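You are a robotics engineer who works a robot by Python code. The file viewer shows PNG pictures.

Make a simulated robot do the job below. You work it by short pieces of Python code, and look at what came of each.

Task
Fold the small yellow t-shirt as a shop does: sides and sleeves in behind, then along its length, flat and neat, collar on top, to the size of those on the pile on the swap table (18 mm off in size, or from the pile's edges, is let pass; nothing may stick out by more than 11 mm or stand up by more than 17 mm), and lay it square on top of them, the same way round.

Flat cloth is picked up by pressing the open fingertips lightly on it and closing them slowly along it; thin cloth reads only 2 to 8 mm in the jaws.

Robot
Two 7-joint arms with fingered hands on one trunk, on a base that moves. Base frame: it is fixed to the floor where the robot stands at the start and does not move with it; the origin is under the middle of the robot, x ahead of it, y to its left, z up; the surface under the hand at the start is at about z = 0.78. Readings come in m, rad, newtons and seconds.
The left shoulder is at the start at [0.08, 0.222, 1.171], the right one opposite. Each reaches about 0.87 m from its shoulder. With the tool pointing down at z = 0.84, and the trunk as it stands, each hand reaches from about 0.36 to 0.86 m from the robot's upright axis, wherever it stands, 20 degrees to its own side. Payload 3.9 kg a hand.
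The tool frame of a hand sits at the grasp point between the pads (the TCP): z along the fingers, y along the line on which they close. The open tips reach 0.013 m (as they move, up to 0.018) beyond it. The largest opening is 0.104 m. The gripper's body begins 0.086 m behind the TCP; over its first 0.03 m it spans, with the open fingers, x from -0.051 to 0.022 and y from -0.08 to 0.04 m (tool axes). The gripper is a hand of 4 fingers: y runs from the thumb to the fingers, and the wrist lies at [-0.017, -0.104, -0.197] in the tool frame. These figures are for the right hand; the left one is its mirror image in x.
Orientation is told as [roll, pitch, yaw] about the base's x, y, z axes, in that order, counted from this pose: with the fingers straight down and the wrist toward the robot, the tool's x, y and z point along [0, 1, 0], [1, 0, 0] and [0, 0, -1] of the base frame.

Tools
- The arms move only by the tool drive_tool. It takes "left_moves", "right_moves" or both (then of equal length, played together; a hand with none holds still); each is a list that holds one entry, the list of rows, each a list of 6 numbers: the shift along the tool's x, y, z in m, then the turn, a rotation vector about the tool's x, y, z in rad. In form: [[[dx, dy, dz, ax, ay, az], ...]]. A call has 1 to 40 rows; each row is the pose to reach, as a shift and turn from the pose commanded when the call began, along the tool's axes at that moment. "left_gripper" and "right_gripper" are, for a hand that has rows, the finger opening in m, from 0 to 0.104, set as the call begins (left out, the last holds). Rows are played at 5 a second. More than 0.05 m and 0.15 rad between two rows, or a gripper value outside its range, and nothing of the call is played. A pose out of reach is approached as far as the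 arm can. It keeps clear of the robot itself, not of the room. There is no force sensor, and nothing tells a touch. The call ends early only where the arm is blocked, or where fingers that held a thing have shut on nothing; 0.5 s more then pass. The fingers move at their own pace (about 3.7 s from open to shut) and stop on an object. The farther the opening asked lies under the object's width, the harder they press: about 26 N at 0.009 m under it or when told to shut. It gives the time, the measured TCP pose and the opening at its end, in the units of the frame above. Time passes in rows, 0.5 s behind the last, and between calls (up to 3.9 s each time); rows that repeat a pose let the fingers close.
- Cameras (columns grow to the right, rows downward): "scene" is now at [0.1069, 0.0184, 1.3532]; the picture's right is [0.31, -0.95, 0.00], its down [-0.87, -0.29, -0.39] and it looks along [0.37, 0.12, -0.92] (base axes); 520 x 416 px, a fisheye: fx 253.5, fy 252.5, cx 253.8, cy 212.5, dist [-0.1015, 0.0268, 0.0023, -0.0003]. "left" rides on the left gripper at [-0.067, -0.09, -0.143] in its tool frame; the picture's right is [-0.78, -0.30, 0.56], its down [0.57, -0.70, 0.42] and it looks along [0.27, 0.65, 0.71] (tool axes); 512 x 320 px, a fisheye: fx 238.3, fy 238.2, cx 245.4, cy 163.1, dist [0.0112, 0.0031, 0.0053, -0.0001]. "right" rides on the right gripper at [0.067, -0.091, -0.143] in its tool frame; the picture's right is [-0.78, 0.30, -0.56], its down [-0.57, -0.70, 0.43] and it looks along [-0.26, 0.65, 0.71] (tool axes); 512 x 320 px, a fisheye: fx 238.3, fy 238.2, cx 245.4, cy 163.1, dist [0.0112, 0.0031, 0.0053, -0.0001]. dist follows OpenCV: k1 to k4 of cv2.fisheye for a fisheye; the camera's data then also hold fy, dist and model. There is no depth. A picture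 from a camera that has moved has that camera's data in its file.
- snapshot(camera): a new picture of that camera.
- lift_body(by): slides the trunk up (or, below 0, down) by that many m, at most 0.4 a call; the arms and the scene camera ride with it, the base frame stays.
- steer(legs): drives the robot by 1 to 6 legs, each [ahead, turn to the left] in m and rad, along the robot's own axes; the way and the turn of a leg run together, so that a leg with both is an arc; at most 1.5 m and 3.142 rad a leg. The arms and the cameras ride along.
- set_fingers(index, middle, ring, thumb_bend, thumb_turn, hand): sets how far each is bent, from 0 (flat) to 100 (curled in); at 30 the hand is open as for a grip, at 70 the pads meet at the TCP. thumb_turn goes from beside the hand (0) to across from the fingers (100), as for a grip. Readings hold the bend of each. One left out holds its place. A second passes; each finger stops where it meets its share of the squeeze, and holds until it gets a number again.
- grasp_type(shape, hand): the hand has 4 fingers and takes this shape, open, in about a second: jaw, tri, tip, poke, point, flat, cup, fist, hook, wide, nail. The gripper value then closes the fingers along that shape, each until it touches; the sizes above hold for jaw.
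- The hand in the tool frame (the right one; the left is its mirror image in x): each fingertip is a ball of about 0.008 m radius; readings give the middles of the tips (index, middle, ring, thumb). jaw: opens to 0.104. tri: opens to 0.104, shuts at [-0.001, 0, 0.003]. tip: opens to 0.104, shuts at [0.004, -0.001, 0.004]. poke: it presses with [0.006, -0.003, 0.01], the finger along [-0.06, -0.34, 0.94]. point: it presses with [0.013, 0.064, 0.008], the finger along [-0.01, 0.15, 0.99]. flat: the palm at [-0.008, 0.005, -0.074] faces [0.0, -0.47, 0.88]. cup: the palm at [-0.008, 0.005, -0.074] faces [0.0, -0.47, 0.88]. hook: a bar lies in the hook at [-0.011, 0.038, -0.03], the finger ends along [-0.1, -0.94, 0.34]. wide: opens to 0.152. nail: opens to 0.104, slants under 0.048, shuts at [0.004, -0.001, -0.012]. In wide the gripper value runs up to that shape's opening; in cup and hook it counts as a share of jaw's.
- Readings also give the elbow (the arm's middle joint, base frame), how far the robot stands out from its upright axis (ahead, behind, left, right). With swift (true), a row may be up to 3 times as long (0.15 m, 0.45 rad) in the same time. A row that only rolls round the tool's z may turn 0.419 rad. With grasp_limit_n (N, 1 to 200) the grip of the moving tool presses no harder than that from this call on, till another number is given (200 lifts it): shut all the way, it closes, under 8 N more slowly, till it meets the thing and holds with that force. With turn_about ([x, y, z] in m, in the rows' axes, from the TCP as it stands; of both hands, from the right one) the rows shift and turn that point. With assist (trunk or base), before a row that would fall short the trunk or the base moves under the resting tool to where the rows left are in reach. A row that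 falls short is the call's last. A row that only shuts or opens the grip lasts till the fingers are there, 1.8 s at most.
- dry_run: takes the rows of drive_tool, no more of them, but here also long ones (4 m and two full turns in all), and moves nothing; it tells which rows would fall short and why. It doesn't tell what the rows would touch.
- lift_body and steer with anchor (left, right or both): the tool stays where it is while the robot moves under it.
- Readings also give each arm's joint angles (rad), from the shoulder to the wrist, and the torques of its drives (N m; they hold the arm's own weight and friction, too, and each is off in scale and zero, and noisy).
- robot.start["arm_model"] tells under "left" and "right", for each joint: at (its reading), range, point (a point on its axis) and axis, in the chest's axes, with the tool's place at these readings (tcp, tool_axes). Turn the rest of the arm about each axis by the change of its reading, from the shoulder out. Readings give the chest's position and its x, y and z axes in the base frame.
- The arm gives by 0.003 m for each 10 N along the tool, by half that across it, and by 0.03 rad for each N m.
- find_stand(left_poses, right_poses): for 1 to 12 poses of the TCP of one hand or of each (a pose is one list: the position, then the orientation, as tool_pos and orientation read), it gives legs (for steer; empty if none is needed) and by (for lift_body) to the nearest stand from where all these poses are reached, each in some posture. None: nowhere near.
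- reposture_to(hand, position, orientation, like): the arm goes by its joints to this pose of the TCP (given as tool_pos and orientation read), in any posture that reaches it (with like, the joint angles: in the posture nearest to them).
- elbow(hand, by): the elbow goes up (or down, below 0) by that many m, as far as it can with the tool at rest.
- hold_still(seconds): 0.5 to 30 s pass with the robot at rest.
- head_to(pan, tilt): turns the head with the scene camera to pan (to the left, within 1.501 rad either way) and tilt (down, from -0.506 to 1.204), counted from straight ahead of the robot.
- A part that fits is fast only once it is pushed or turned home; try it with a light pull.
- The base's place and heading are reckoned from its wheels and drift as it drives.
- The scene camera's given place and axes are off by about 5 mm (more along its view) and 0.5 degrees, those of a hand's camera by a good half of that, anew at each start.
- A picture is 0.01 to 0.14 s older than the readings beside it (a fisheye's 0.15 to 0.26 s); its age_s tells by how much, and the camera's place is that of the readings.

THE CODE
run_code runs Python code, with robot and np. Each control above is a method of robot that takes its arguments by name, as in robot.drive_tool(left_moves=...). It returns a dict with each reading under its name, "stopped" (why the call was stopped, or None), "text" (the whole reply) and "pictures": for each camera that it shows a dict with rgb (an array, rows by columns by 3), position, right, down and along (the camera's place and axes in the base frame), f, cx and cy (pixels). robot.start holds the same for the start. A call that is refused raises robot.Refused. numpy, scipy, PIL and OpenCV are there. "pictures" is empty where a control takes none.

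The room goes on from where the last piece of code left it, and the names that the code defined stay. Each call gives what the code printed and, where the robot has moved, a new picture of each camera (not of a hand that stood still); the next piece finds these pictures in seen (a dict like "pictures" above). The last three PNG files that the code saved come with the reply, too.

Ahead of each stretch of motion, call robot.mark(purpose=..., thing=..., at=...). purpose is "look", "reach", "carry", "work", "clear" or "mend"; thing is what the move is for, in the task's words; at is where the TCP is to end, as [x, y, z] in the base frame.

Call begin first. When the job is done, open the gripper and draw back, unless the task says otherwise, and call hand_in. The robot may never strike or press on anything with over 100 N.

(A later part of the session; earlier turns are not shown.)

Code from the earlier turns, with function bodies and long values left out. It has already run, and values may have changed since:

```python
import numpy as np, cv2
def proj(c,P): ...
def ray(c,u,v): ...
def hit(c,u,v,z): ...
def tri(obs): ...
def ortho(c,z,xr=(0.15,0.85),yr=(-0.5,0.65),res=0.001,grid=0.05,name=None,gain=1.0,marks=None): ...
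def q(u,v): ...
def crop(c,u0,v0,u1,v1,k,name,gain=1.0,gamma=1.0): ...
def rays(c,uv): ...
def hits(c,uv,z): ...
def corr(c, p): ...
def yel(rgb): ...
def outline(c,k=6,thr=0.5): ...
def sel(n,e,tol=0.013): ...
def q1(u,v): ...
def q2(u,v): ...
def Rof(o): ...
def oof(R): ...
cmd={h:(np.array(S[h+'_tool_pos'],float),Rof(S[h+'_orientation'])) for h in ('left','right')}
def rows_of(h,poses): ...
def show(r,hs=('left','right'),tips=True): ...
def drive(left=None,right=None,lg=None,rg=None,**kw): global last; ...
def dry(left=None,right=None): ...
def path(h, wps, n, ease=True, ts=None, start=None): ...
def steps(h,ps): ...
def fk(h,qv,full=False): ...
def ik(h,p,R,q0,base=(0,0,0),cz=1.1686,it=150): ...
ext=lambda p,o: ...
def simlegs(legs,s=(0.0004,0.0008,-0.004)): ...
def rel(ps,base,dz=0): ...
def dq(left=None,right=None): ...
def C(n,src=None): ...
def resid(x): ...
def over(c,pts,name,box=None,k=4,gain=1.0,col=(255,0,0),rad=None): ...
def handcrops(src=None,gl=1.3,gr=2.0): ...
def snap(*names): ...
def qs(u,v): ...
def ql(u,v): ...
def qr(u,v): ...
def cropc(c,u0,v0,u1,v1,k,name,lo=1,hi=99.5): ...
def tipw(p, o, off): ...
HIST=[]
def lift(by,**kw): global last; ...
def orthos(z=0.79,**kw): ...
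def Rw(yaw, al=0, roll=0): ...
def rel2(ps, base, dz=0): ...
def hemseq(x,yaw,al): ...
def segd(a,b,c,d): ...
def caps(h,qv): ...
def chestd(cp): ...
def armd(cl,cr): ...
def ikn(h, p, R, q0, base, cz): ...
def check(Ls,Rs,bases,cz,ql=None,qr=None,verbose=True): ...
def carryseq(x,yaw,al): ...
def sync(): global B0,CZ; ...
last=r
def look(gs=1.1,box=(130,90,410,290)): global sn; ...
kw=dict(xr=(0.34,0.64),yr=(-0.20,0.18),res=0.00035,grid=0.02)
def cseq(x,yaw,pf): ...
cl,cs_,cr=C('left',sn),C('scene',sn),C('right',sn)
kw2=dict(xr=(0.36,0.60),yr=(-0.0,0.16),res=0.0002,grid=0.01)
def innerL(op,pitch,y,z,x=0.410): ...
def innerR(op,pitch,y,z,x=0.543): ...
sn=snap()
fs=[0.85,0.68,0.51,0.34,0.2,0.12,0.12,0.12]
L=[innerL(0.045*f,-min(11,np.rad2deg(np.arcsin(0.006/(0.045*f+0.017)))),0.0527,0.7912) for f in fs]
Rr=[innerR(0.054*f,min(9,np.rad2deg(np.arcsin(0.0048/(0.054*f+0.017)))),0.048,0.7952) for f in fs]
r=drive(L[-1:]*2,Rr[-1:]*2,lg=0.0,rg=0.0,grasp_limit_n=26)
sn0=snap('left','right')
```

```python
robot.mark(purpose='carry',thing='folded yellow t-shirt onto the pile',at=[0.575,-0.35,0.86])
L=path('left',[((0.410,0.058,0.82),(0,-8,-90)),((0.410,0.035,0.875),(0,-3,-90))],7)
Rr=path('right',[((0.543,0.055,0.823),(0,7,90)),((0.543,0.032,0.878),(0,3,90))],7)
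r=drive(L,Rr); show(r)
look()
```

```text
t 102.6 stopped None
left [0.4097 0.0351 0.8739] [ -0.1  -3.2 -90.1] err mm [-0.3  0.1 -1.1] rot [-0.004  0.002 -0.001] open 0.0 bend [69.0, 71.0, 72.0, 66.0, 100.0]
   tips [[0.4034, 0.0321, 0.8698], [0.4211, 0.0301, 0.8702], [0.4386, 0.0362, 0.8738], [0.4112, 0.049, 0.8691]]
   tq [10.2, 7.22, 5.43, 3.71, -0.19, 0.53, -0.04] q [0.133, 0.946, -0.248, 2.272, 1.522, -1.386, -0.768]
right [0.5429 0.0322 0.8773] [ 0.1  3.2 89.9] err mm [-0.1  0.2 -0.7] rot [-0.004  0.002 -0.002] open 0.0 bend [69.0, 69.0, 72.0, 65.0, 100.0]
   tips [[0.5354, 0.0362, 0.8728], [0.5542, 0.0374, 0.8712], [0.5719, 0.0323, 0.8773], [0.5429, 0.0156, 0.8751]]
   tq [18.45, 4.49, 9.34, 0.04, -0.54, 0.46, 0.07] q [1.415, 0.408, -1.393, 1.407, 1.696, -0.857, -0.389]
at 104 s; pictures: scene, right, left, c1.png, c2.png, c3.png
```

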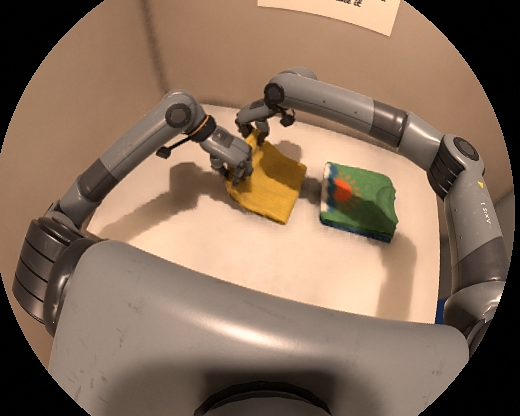

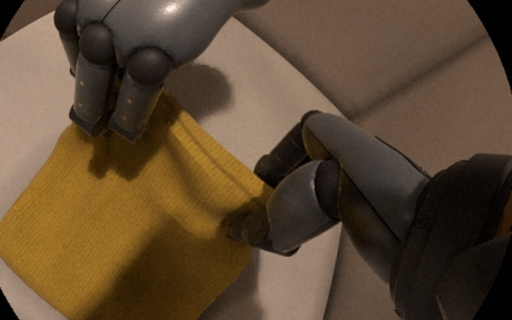

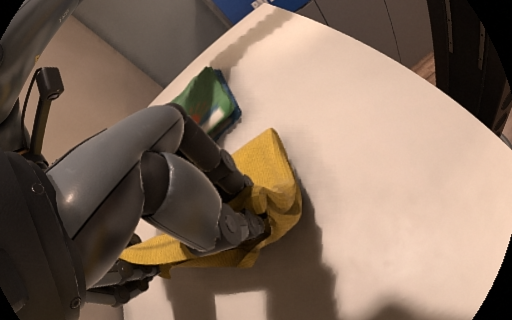

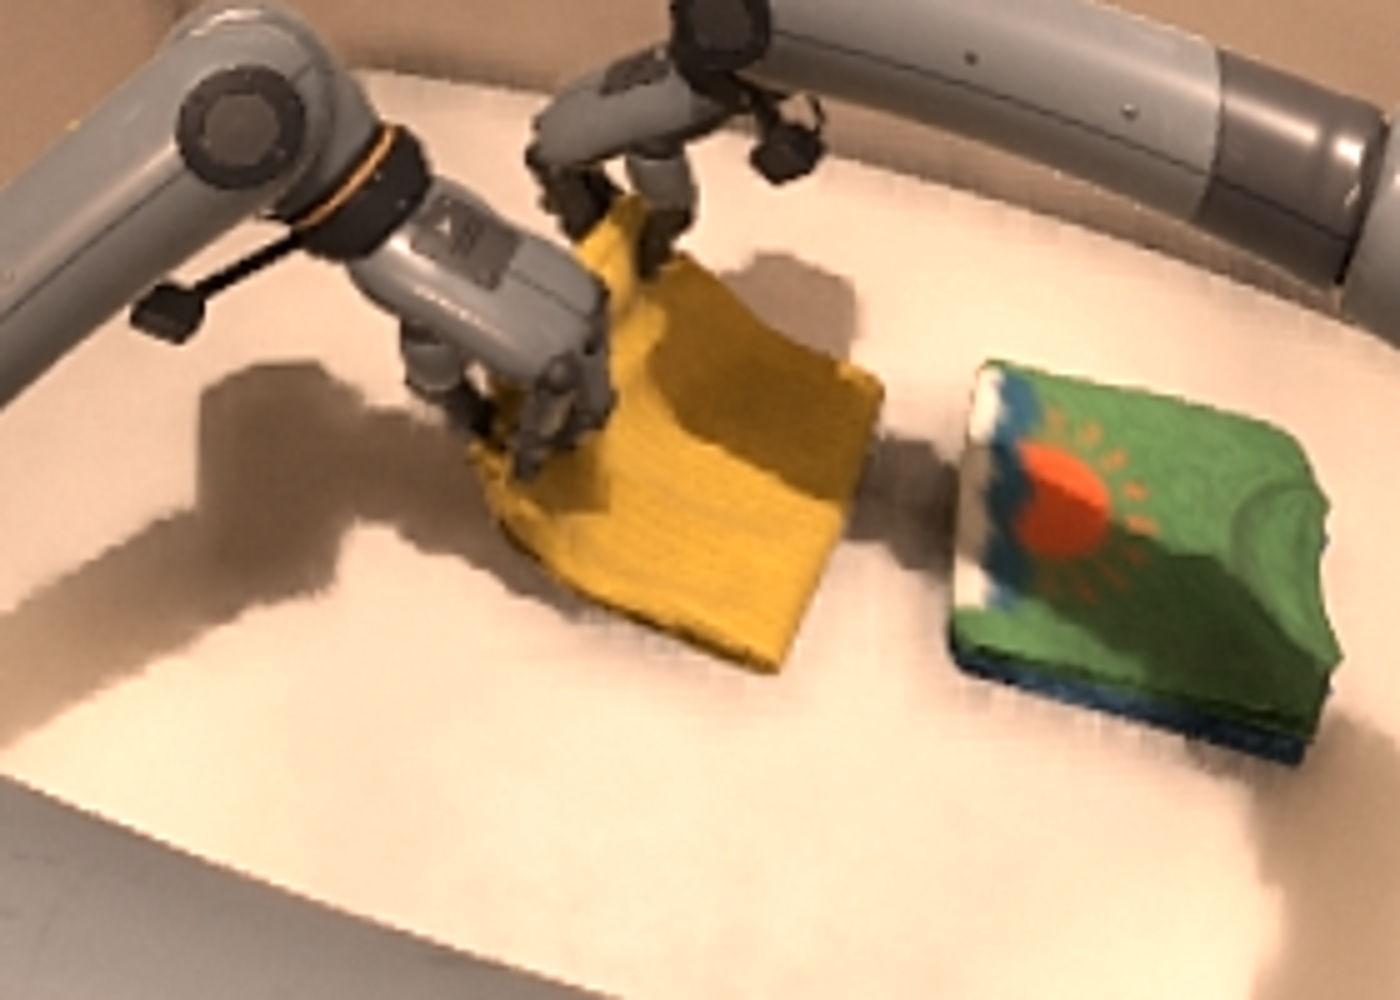

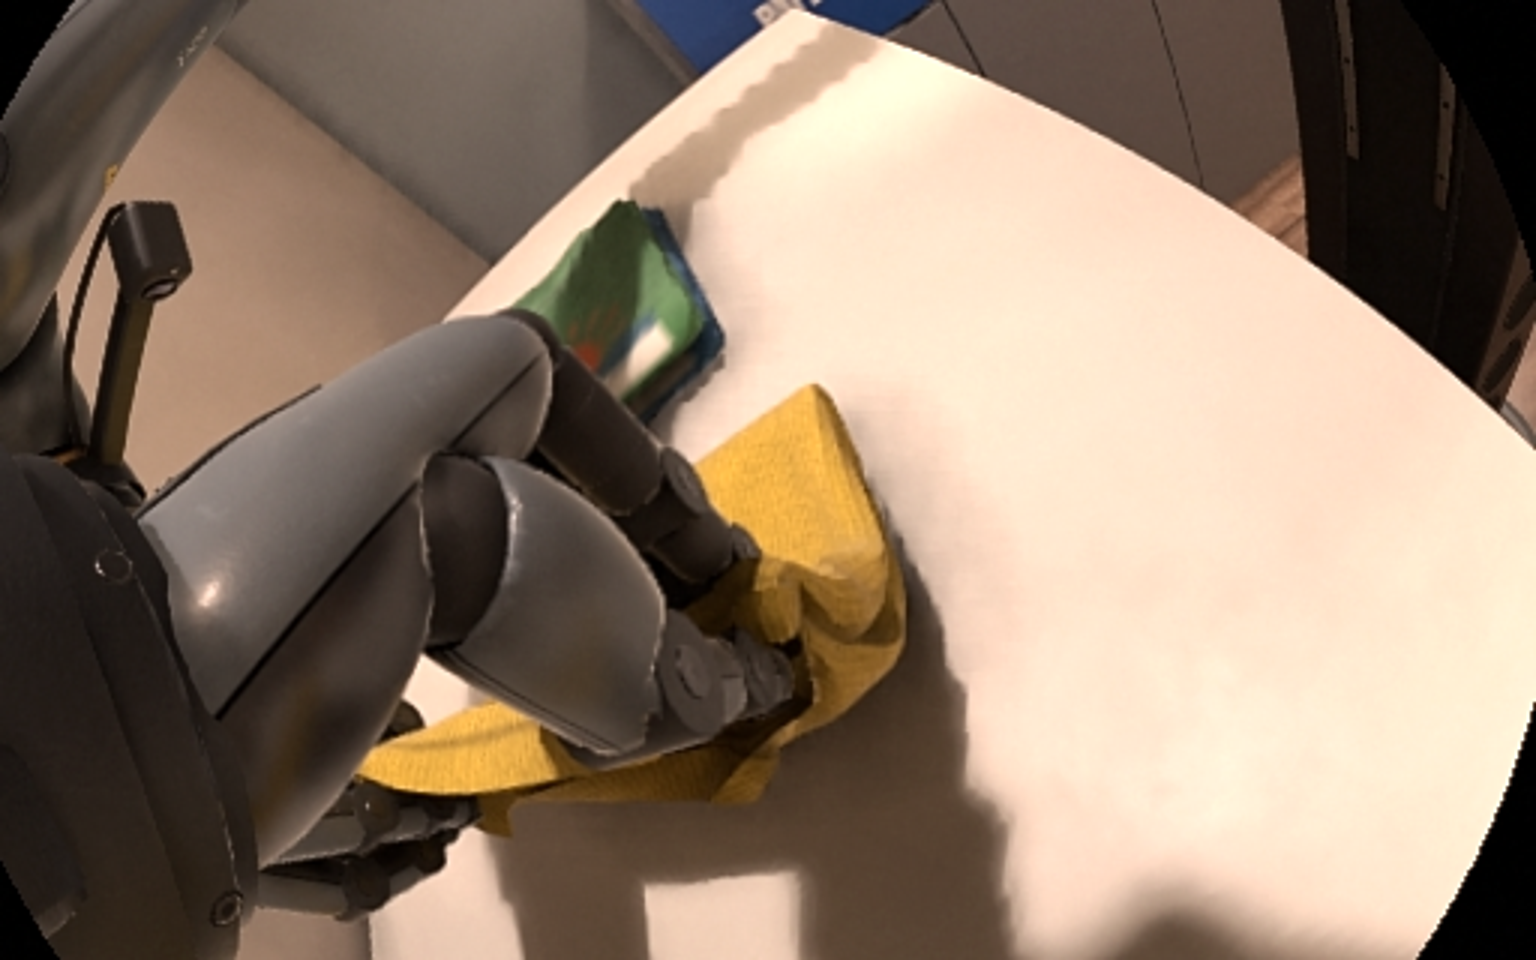

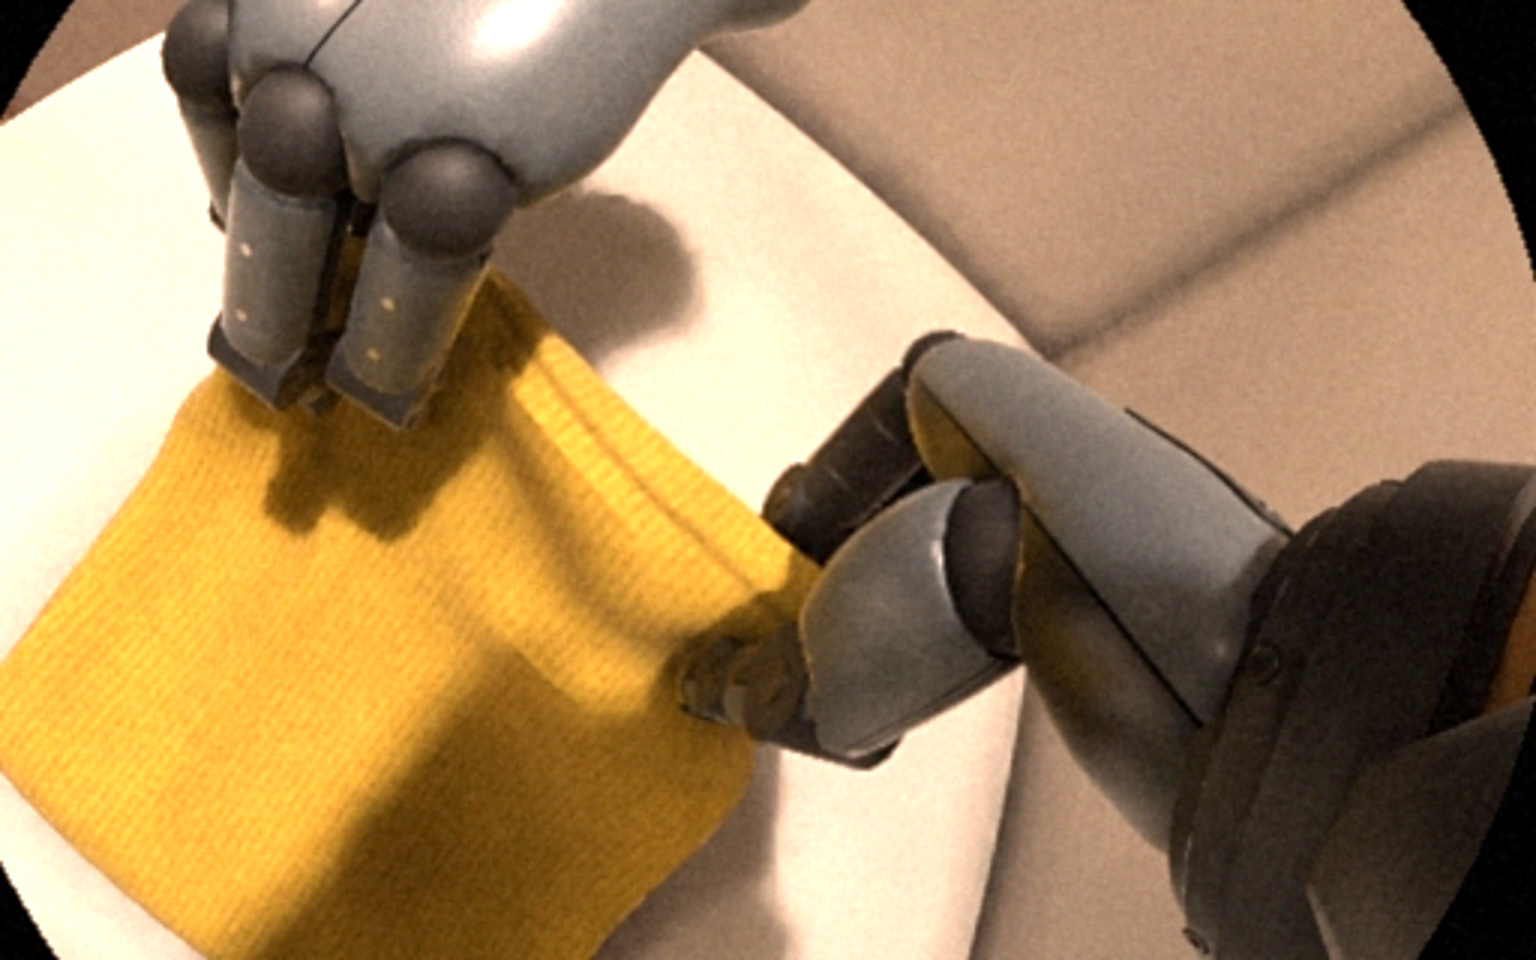

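```python
L=path('left',[((0.412,-0.025,0.932),(0,2,-90)),((0.420,-0.082,0.978),(0,7,-90)),((0.438,-0.125,1.012),(0,11,-90))],14)
Rr=path('right',[((0.545,-0.028,0.935),(0,-2,90)),((0.553,-0.085,0.981),(0,-7,90)),((0.571,-0.128,1.015),(0,-11,90))],14)
t=dq(L,Rr); print(steps('left',L),steps('right',Rr),t)
if t.startswith('every'):
    r=drive(L,Rr); show(r)
    look()
```

```text
(np.float64(0.0209), 0.025) (np.float64(0.0209), 0.025) every row is in reach
t 110.2 stopped None
left [ 0.4376 -0.1254  1.0104] [  0.1  11.  -90.2] err mm [-0.4 -0.4 -1.6] rot [ 0.    -0.002 -0.004] open 0.0 bend [70.0, 71.0, 72.0, 65.0, 100.0]
   tips [[0.4313, -0.1273, 1.0056], [0.4486, -0.1286, 1.0063], [0.4665, -0.1244, 1.0107], [0.4382, -0.1086, 1.0109]]
   tq [15.26, 3.76, 6.51, 2.64, -0.87, 0.61, -0.05] q [0.908, 0.634, -0.63, 2.152, 1.401, -1.677, -0.143]
right [ 0.5716 -0.128   1.014 ] [  0.2 -10.9  89.8] err mm [ 0.6  0.  -1. ] rot [-0.002  0.003 -0.003] open 0.0 bend [69.0, 69.0, 72.0, 65.0, 100.0]
   tips [[0.5641, -0.123, 1.0106], [0.5825, -0.1208, 1.0082], [0.6006, -0.128, 1.014], [0.5715, -0.1436, 1.0078]]
   tq [18.34, 5.37, 10.01, 0.01, -0.24, 0.62, 0.16] q [1.3, 0.955, -1.061, 1.681, 2.072, -1.002, -0.71]
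at 111 s; pictures: scene, right, left, c1.png, c2.png, c3.png
```

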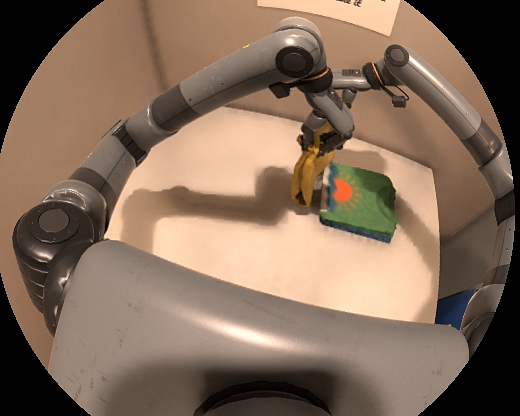

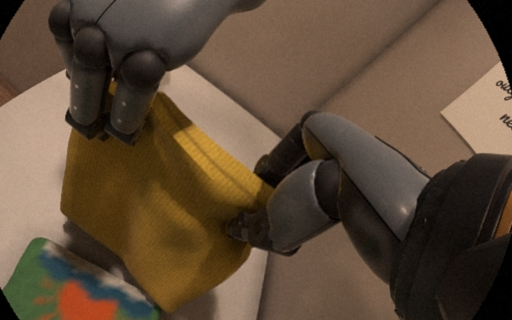

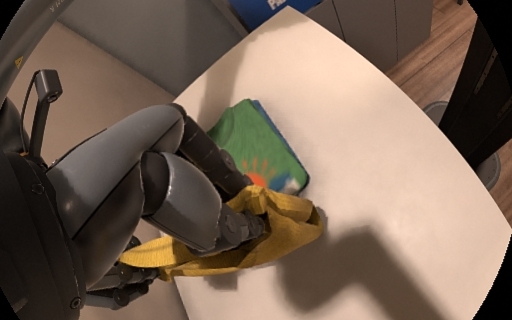

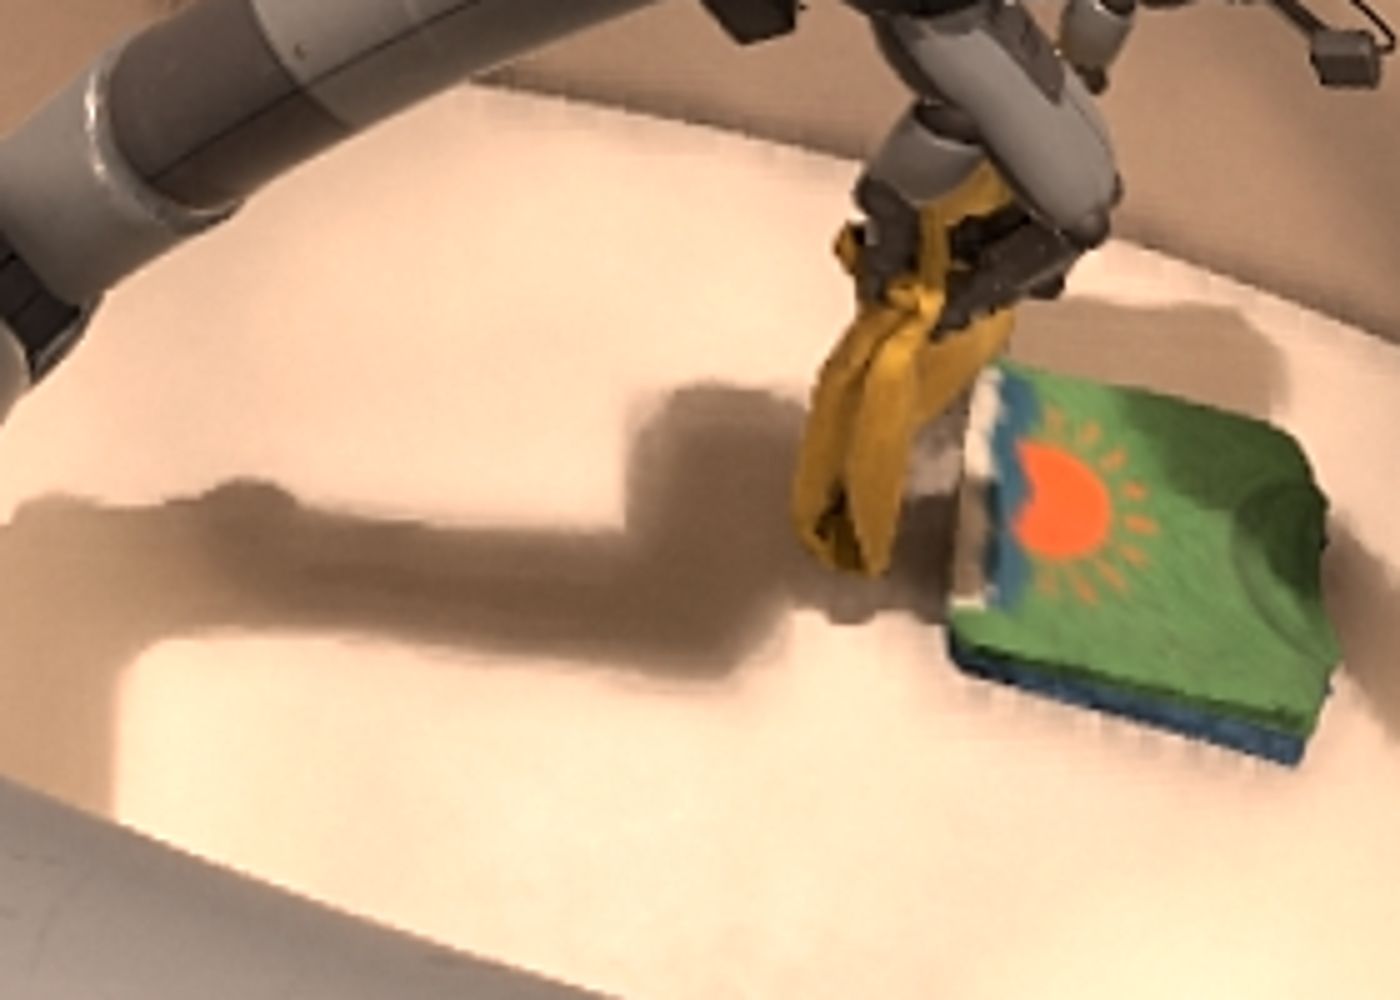

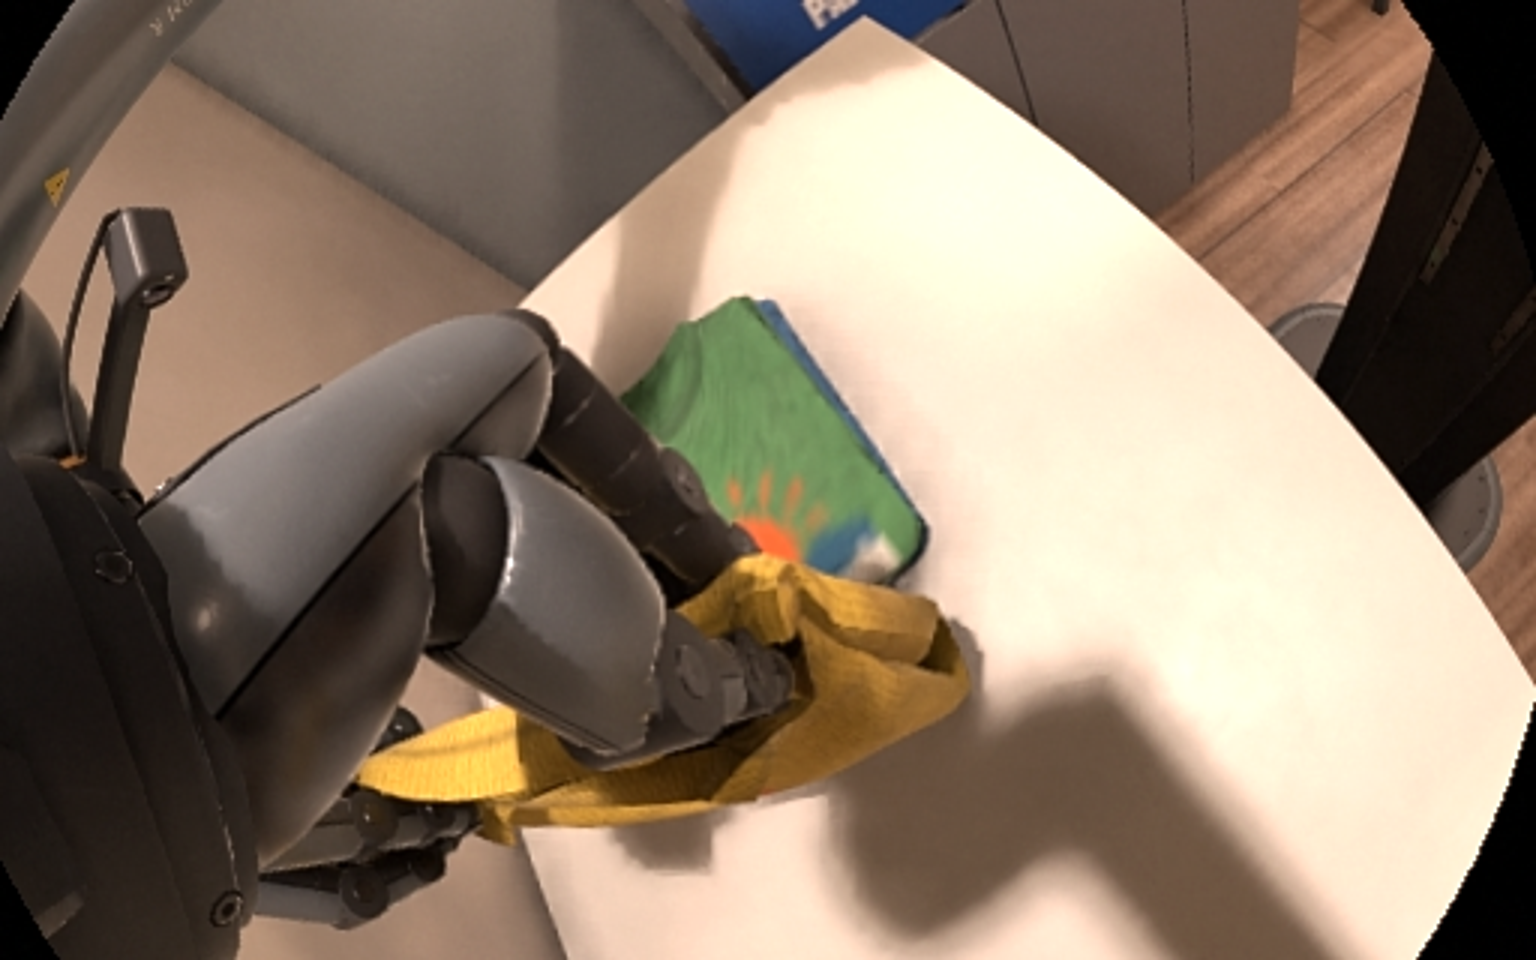

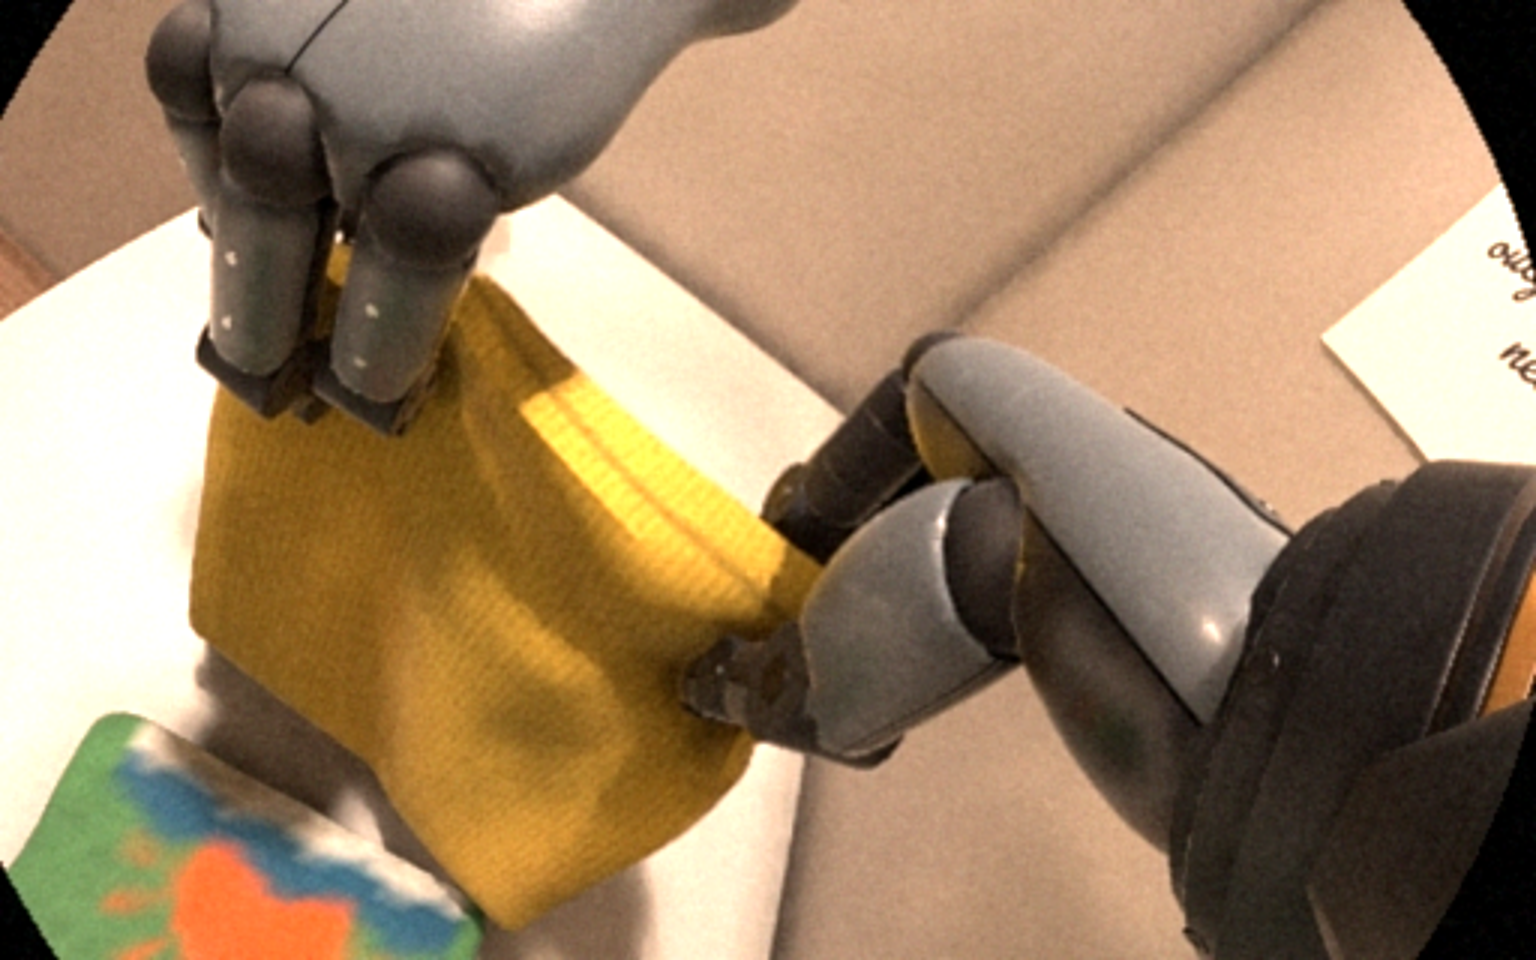

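```python
print(cmd)
sn=snap()
from PIL import Image
for k in sn:
    Image.fromarray(sn[k]['rgb']).resize((sn[k]['rgb'].shape[1]*2,sn[k]['rgb'].shape[0]*2),Image.LANCZOS).save(f'v_{k}.png')
```

```text
{'left': (array([ 0.438, -0.125,  1.012]), array([[ 1.        ,  0.        , -0.        ],
       [ 0.        , -0.98162718,  0.190809  ],
       [ 0.        , -0.190809  , -0.98162718]])), 'right': (array([ 0.571, -0.128,  1.015]), array([[-1.        ,  0.        ,  0.        ],
       [ 0.        ,  0.98162718,  0.190809  ],
       [ 0.        ,  0.190809  , -0.98162718]]))}
at 112 s; pictures: v_scene.png, v_left.png, v_right.png
```

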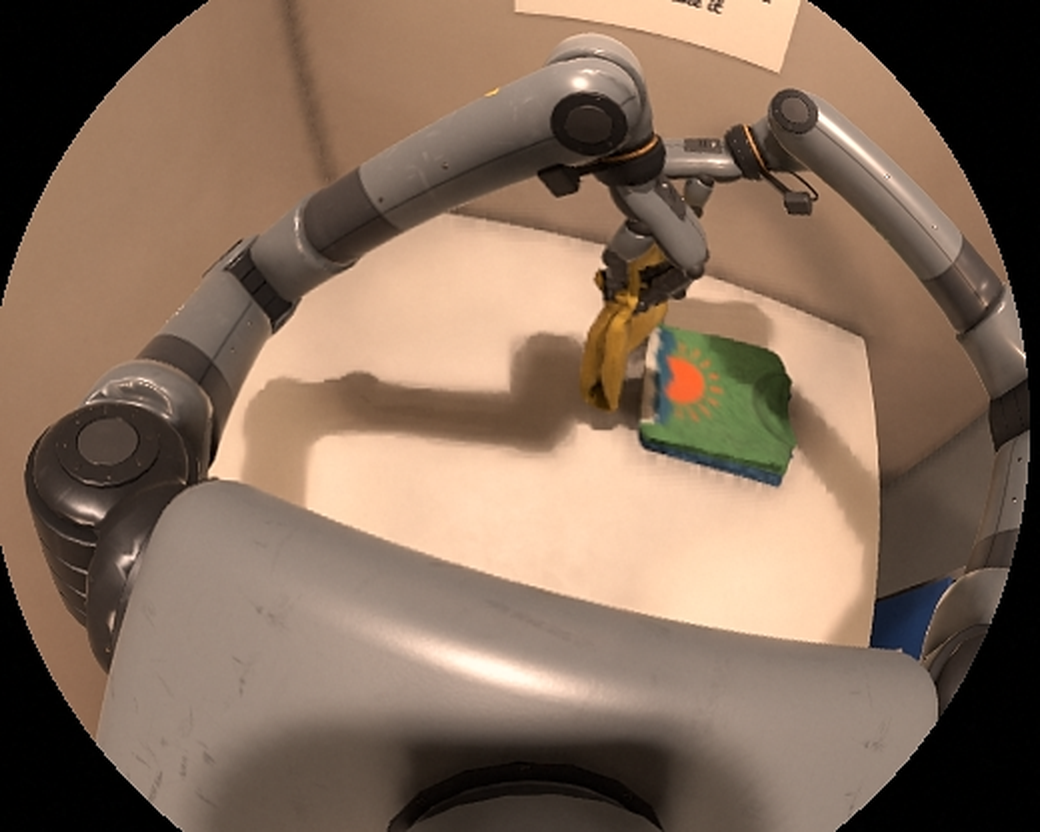

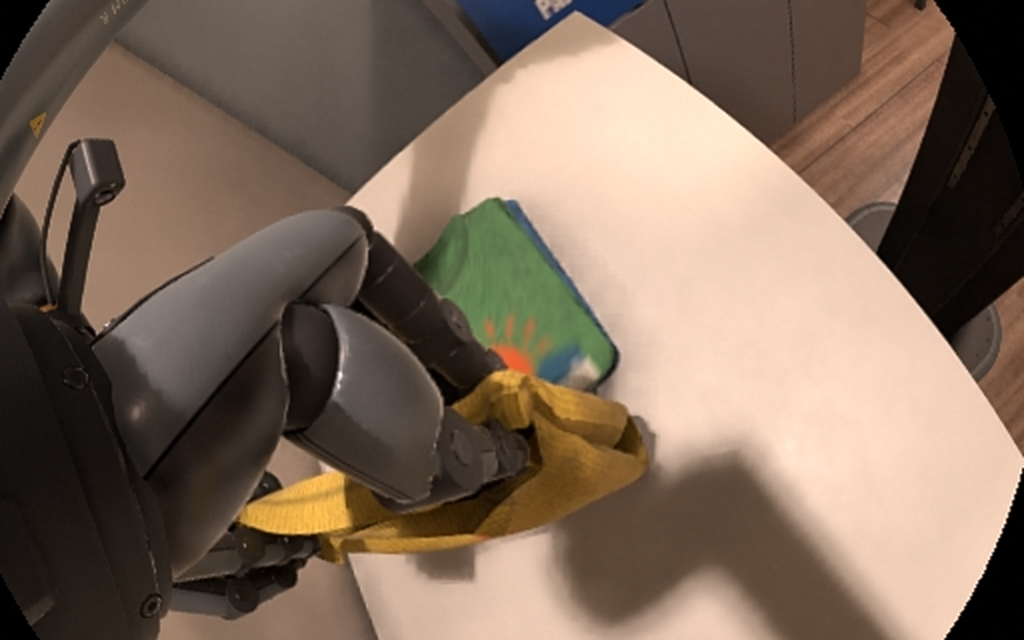

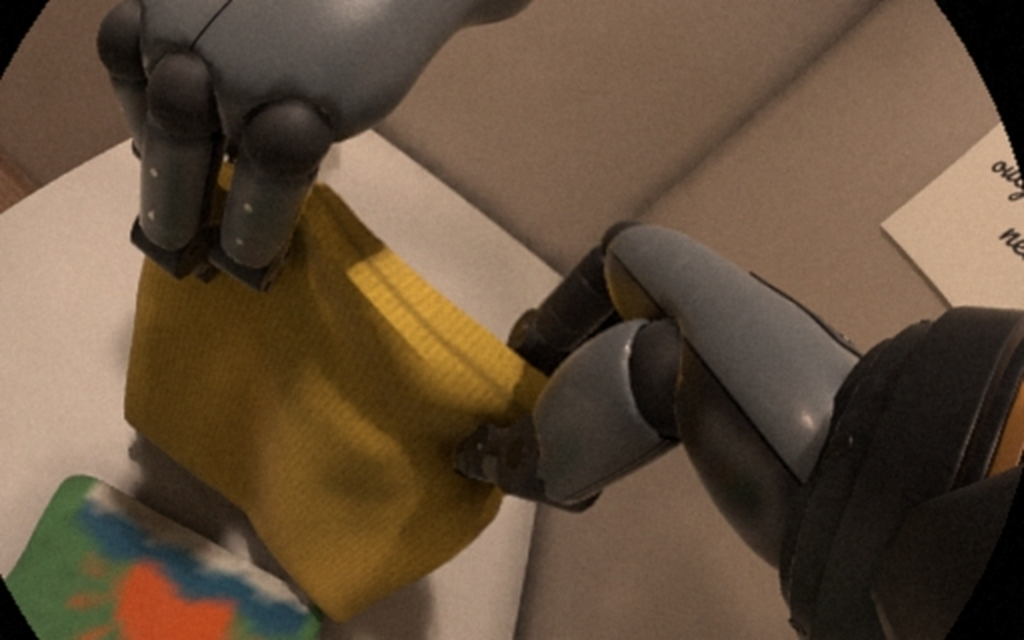

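```python
cl,cr,cs=C('left',sn),C('right',sn),C('scene',sn)
print('near corner',tri([(cl,645/2,462/2),(cr,127/2,419/2)]))
print('near corner hit z',[hit(cr,127/2,419/2,z).round(3) for z in (0.82,0.83,0.84)])
print('far corner',[hit(cr,335/2,622/2,z).round(3) for z in (0.82,0.83,0.84)])
print('kink',[hit(cr,248/2,512/2,z).round(3) for z in (0.82,0.83,0.84)])
print('pile near corner',hit(cr,80/2,478/2,0.815).round(3),hit(cl,615/2,362/2,0.815).round(3))
L=path('left',[((0.435,-0.170,0.992),(0,16,-90)),((0.438,-0.255,0.935),(0,27,-90)),((0.442,-0.338,0.861),(0,34,-90))],18)
R=path('right',[((0.568,-0.170,0.995),(0,-17,90)),((0.571,-0.252,0.938),(0,-30,90)),((0.575,-0.333,0.864),(0,-38,90))],18)
print(steps('left',L),steps('right',R)); print(dq(L,R))
for h,ps in (('left',L),('right',R)):
    p,Rm=ps[-1]
    print(h,np.round(p+np.array(last[h+'_fingertips'])@Rm.T,4))
```

```text
near corner (array([ 0.42130515, -0.11933912,  0.80066586]), [array([ 2.5, -8.3]), array([ 8.8, -0.6])])
near corner hit z [array([ 0.417, -0.135,  0.82 ]), array([ 0.42 , -0.139,  0.83 ]), array([ 0.422, -0.142,  0.84 ])]
far corner [array([ 0.601, -0.18 ,  0.82 ]), array([ 0.598, -0.182,  0.83 ]), array([ 0.595, -0.184,  0.84 ])]
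kink [array([ 0.519, -0.14 ,  0.82 ]), array([ 0.518, -0.143,  0.83 ]), array([ 0.518, -0.147,  0.84 ])]
pile near corner [ 0.415 -0.186  0.815] [ 0.409 -0.187  0.815]
(np.float64(0.0197), 0.038) (np.float64(0.0192), 0.044)
every row is in reach
left [[ 0.4357 -0.3379  0.8559]
 [ 0.453  -0.3393  0.856 ]
 [ 0.4709 -0.3371  0.8616]
 [ 0.4425 -0.3227  0.868 ]]
right [[ 0.5675 -0.327   0.8632]
 [ 0.5859 -0.324   0.8622]
 [ 0.604  -0.333   0.8641]
 [ 0.575  -0.3441  0.8514]]
at 112 s; pictures: scene
```

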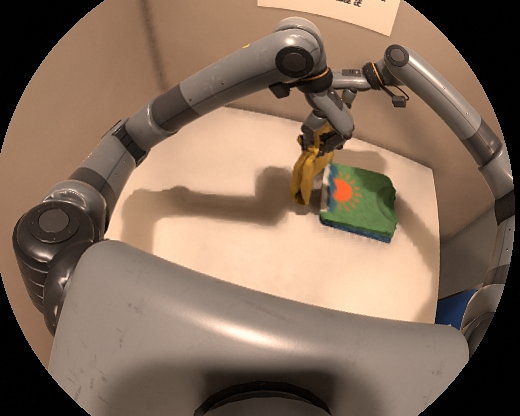

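```python
cropc(sn['scene'],275,115,365,235,10,'a1.png')
cropc(sn['right'],30,170,270,320,6,'a2.png')
cropc(sn['left'],150,150,350,300,6,'a3.png')
print(cr['position'],cl['position'],cs['position'])
for z in (0.80,0.81,0.82,0.83,0.84,0.85):
    P=hit(cr,335/2,622/2,z); print(z,P.round(3),((proj(cs,P+[0.006,0,0])-[275,115])*10).round(0),((proj(cl,P)-[150,150])*6).round(0))
```

```text
[ 0.50272061 -0.24525061  1.13829733] [ 0.37178338 -0.06459414  1.16546214] [ 0.10907204 -0.10702736  1.36048737]
0.8 [ 0.608 -0.176  0.8  ] [499. 449.] [425. 588.]
0.81 [ 0.605 -0.178  0.81 ] [512. 437.] [411. 578.]
0.82 [ 0.601 -0.18   0.82 ] [525. 426.] [396. 567.]
0.83 [ 0.598 -0.182  0.83 ] [539. 414.] [380. 556.]
0.84 [ 0.595 -0.184  0.84 ] [553. 402.] [364. 544.]
0.85 [ 0.592 -0.186  0.85 ] [567. 389.] [347. 532.]
at 112 s; pictures: a1.png, a2.png, a3.png
```

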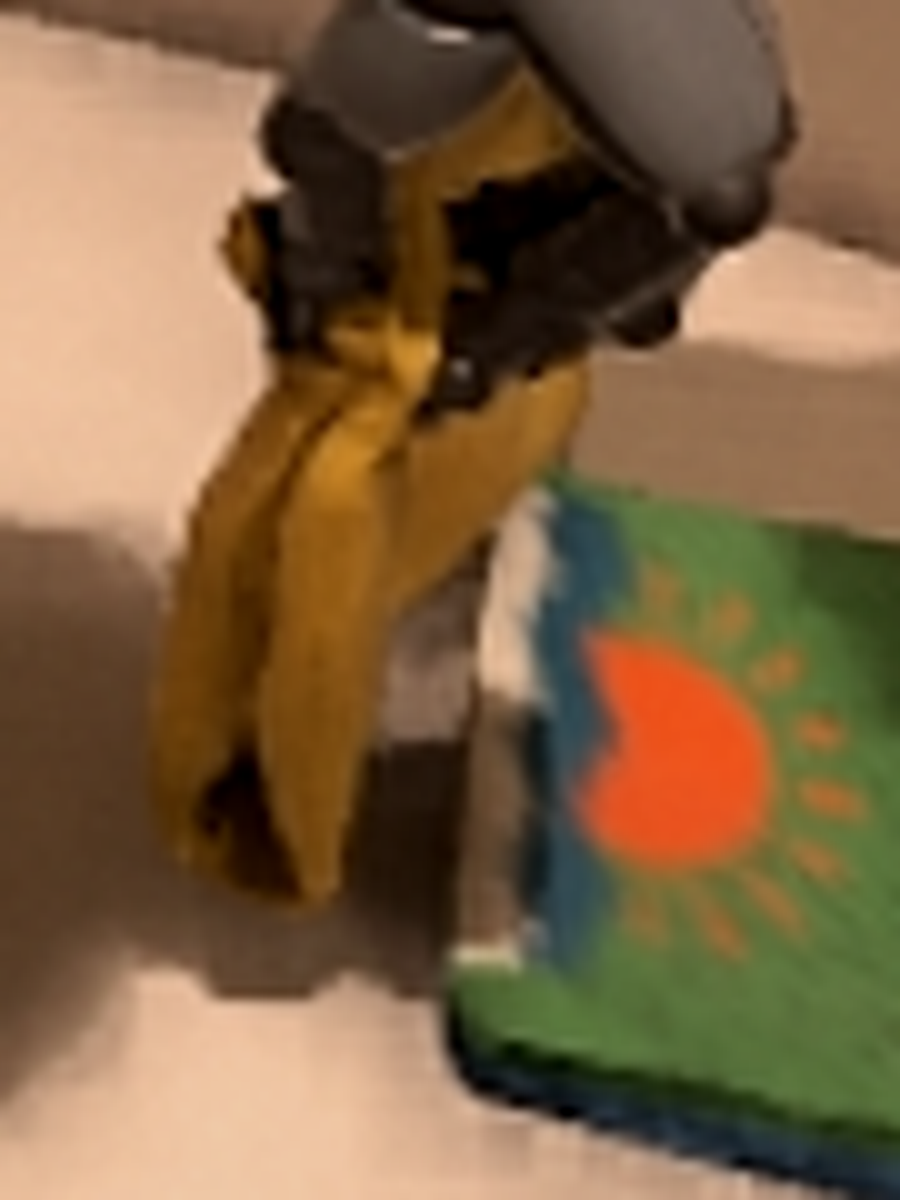

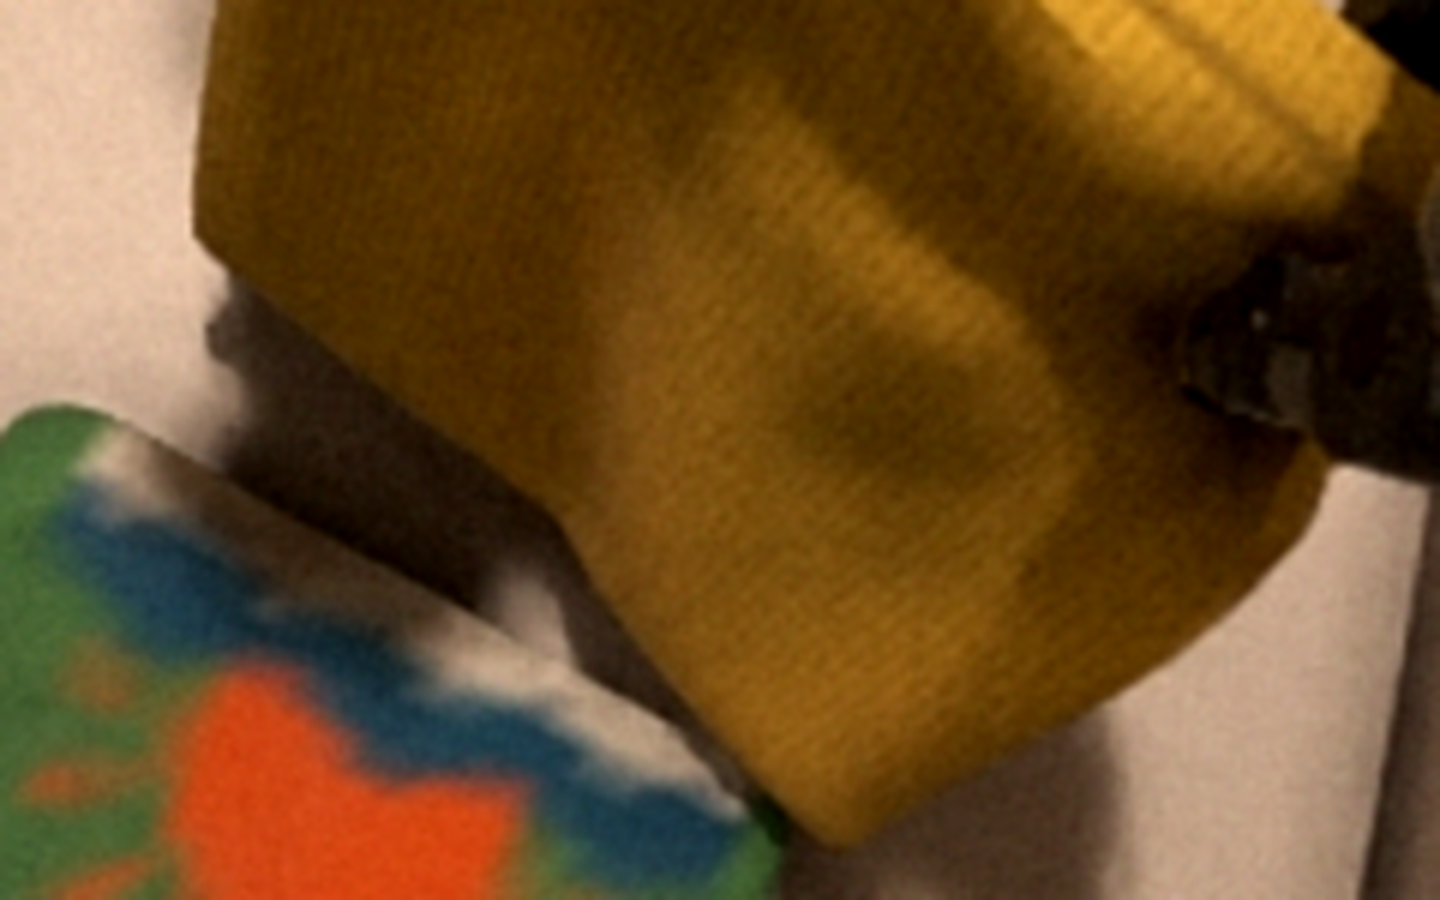

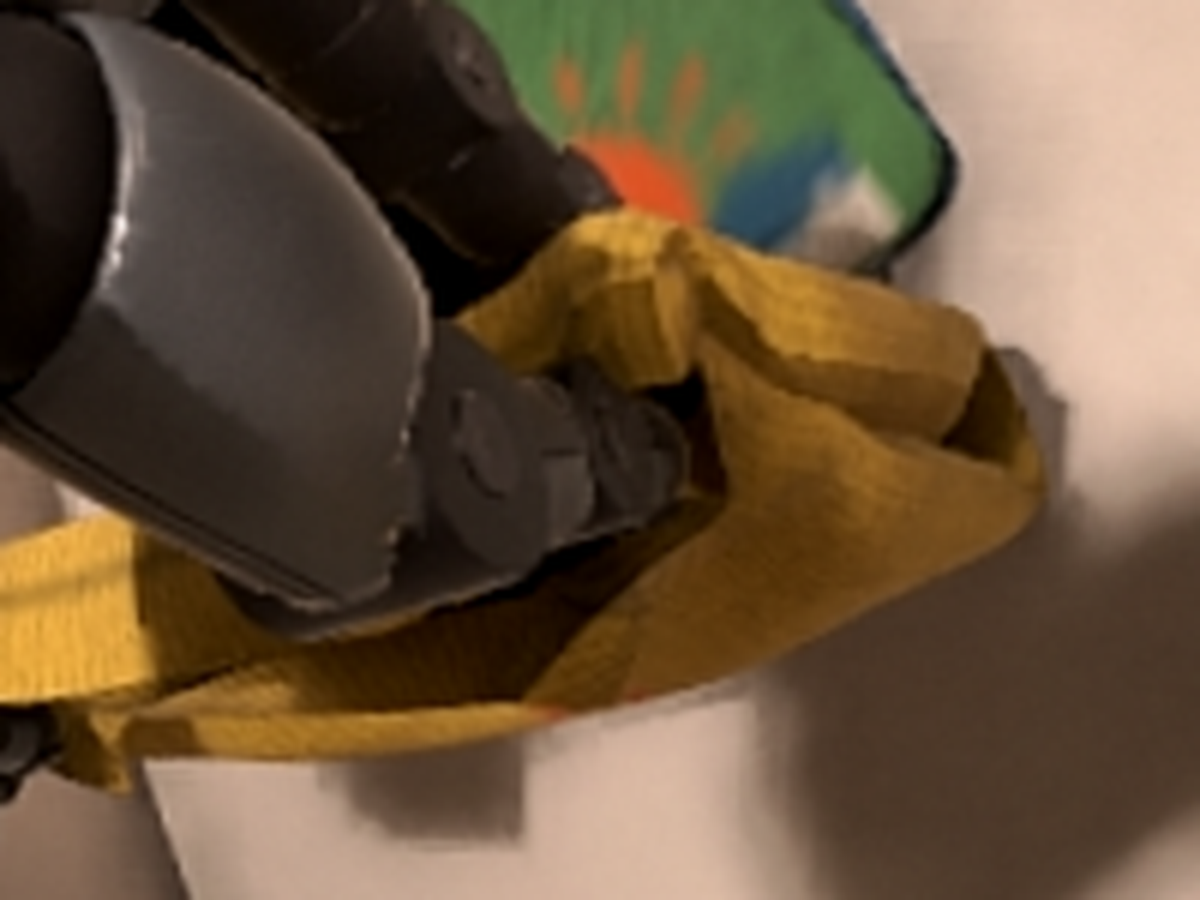

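```python
L=path('left',[((0.436,-0.113,0.990),(0,13,-90)),((0.434,-0.125,0.973),(0,16,-90)),((0.434,-0.170,0.968),(0,20,-90)),((0.435,-0.225,0.950),(0,25,-90))],14)
R=path('right',[((0.569,-0.110,0.992),(0,-14,90)),((0.567,-0.120,0.974),(0,-18,90)),((0.567,-0.165,0.969),(0,-22,90)),((0.568,-0.221,0.951),(0,-28,90))],14)
print(steps('left',L),steps('right',R)); t=dq(L,R); print(t)
if 'every row is in reach' in t:
    robot.mark(purpose='carry',thing='folded yellow t-shirt, onto the pile',at=[0.442,-0.35,0.858])
    r=drive(L,R); show(r,tips=False)
    look(box=(230,90,430,270))
```

```text
(np.float64(0.0158), 0.031) (np.float64(0.0173), 0.044)
every row is in reach
t 115.4 stopped None
left [ 0.4345 -0.2259  0.949 ] [  0.2  25.1 -89.9] err mm [-0.5 -0.9 -1. ] rot [ 0.002 -0.003  0.001] open 0.0 bend [70.0, 71.0, 72.0, 66.0, 100.0]
right [ 0.568  -0.2221  0.9504] [ -0.1 -27.9  89.8] err mm [ 0.  -1.1 -0.6] rot [-0.002 -0.002 -0.005] open 0.0 bend [69.0, 68.0, 72.0, 66.0, 100.0]
at 116 s; pictures: scene, right, left, c1.png, c2.png, c3.png
```

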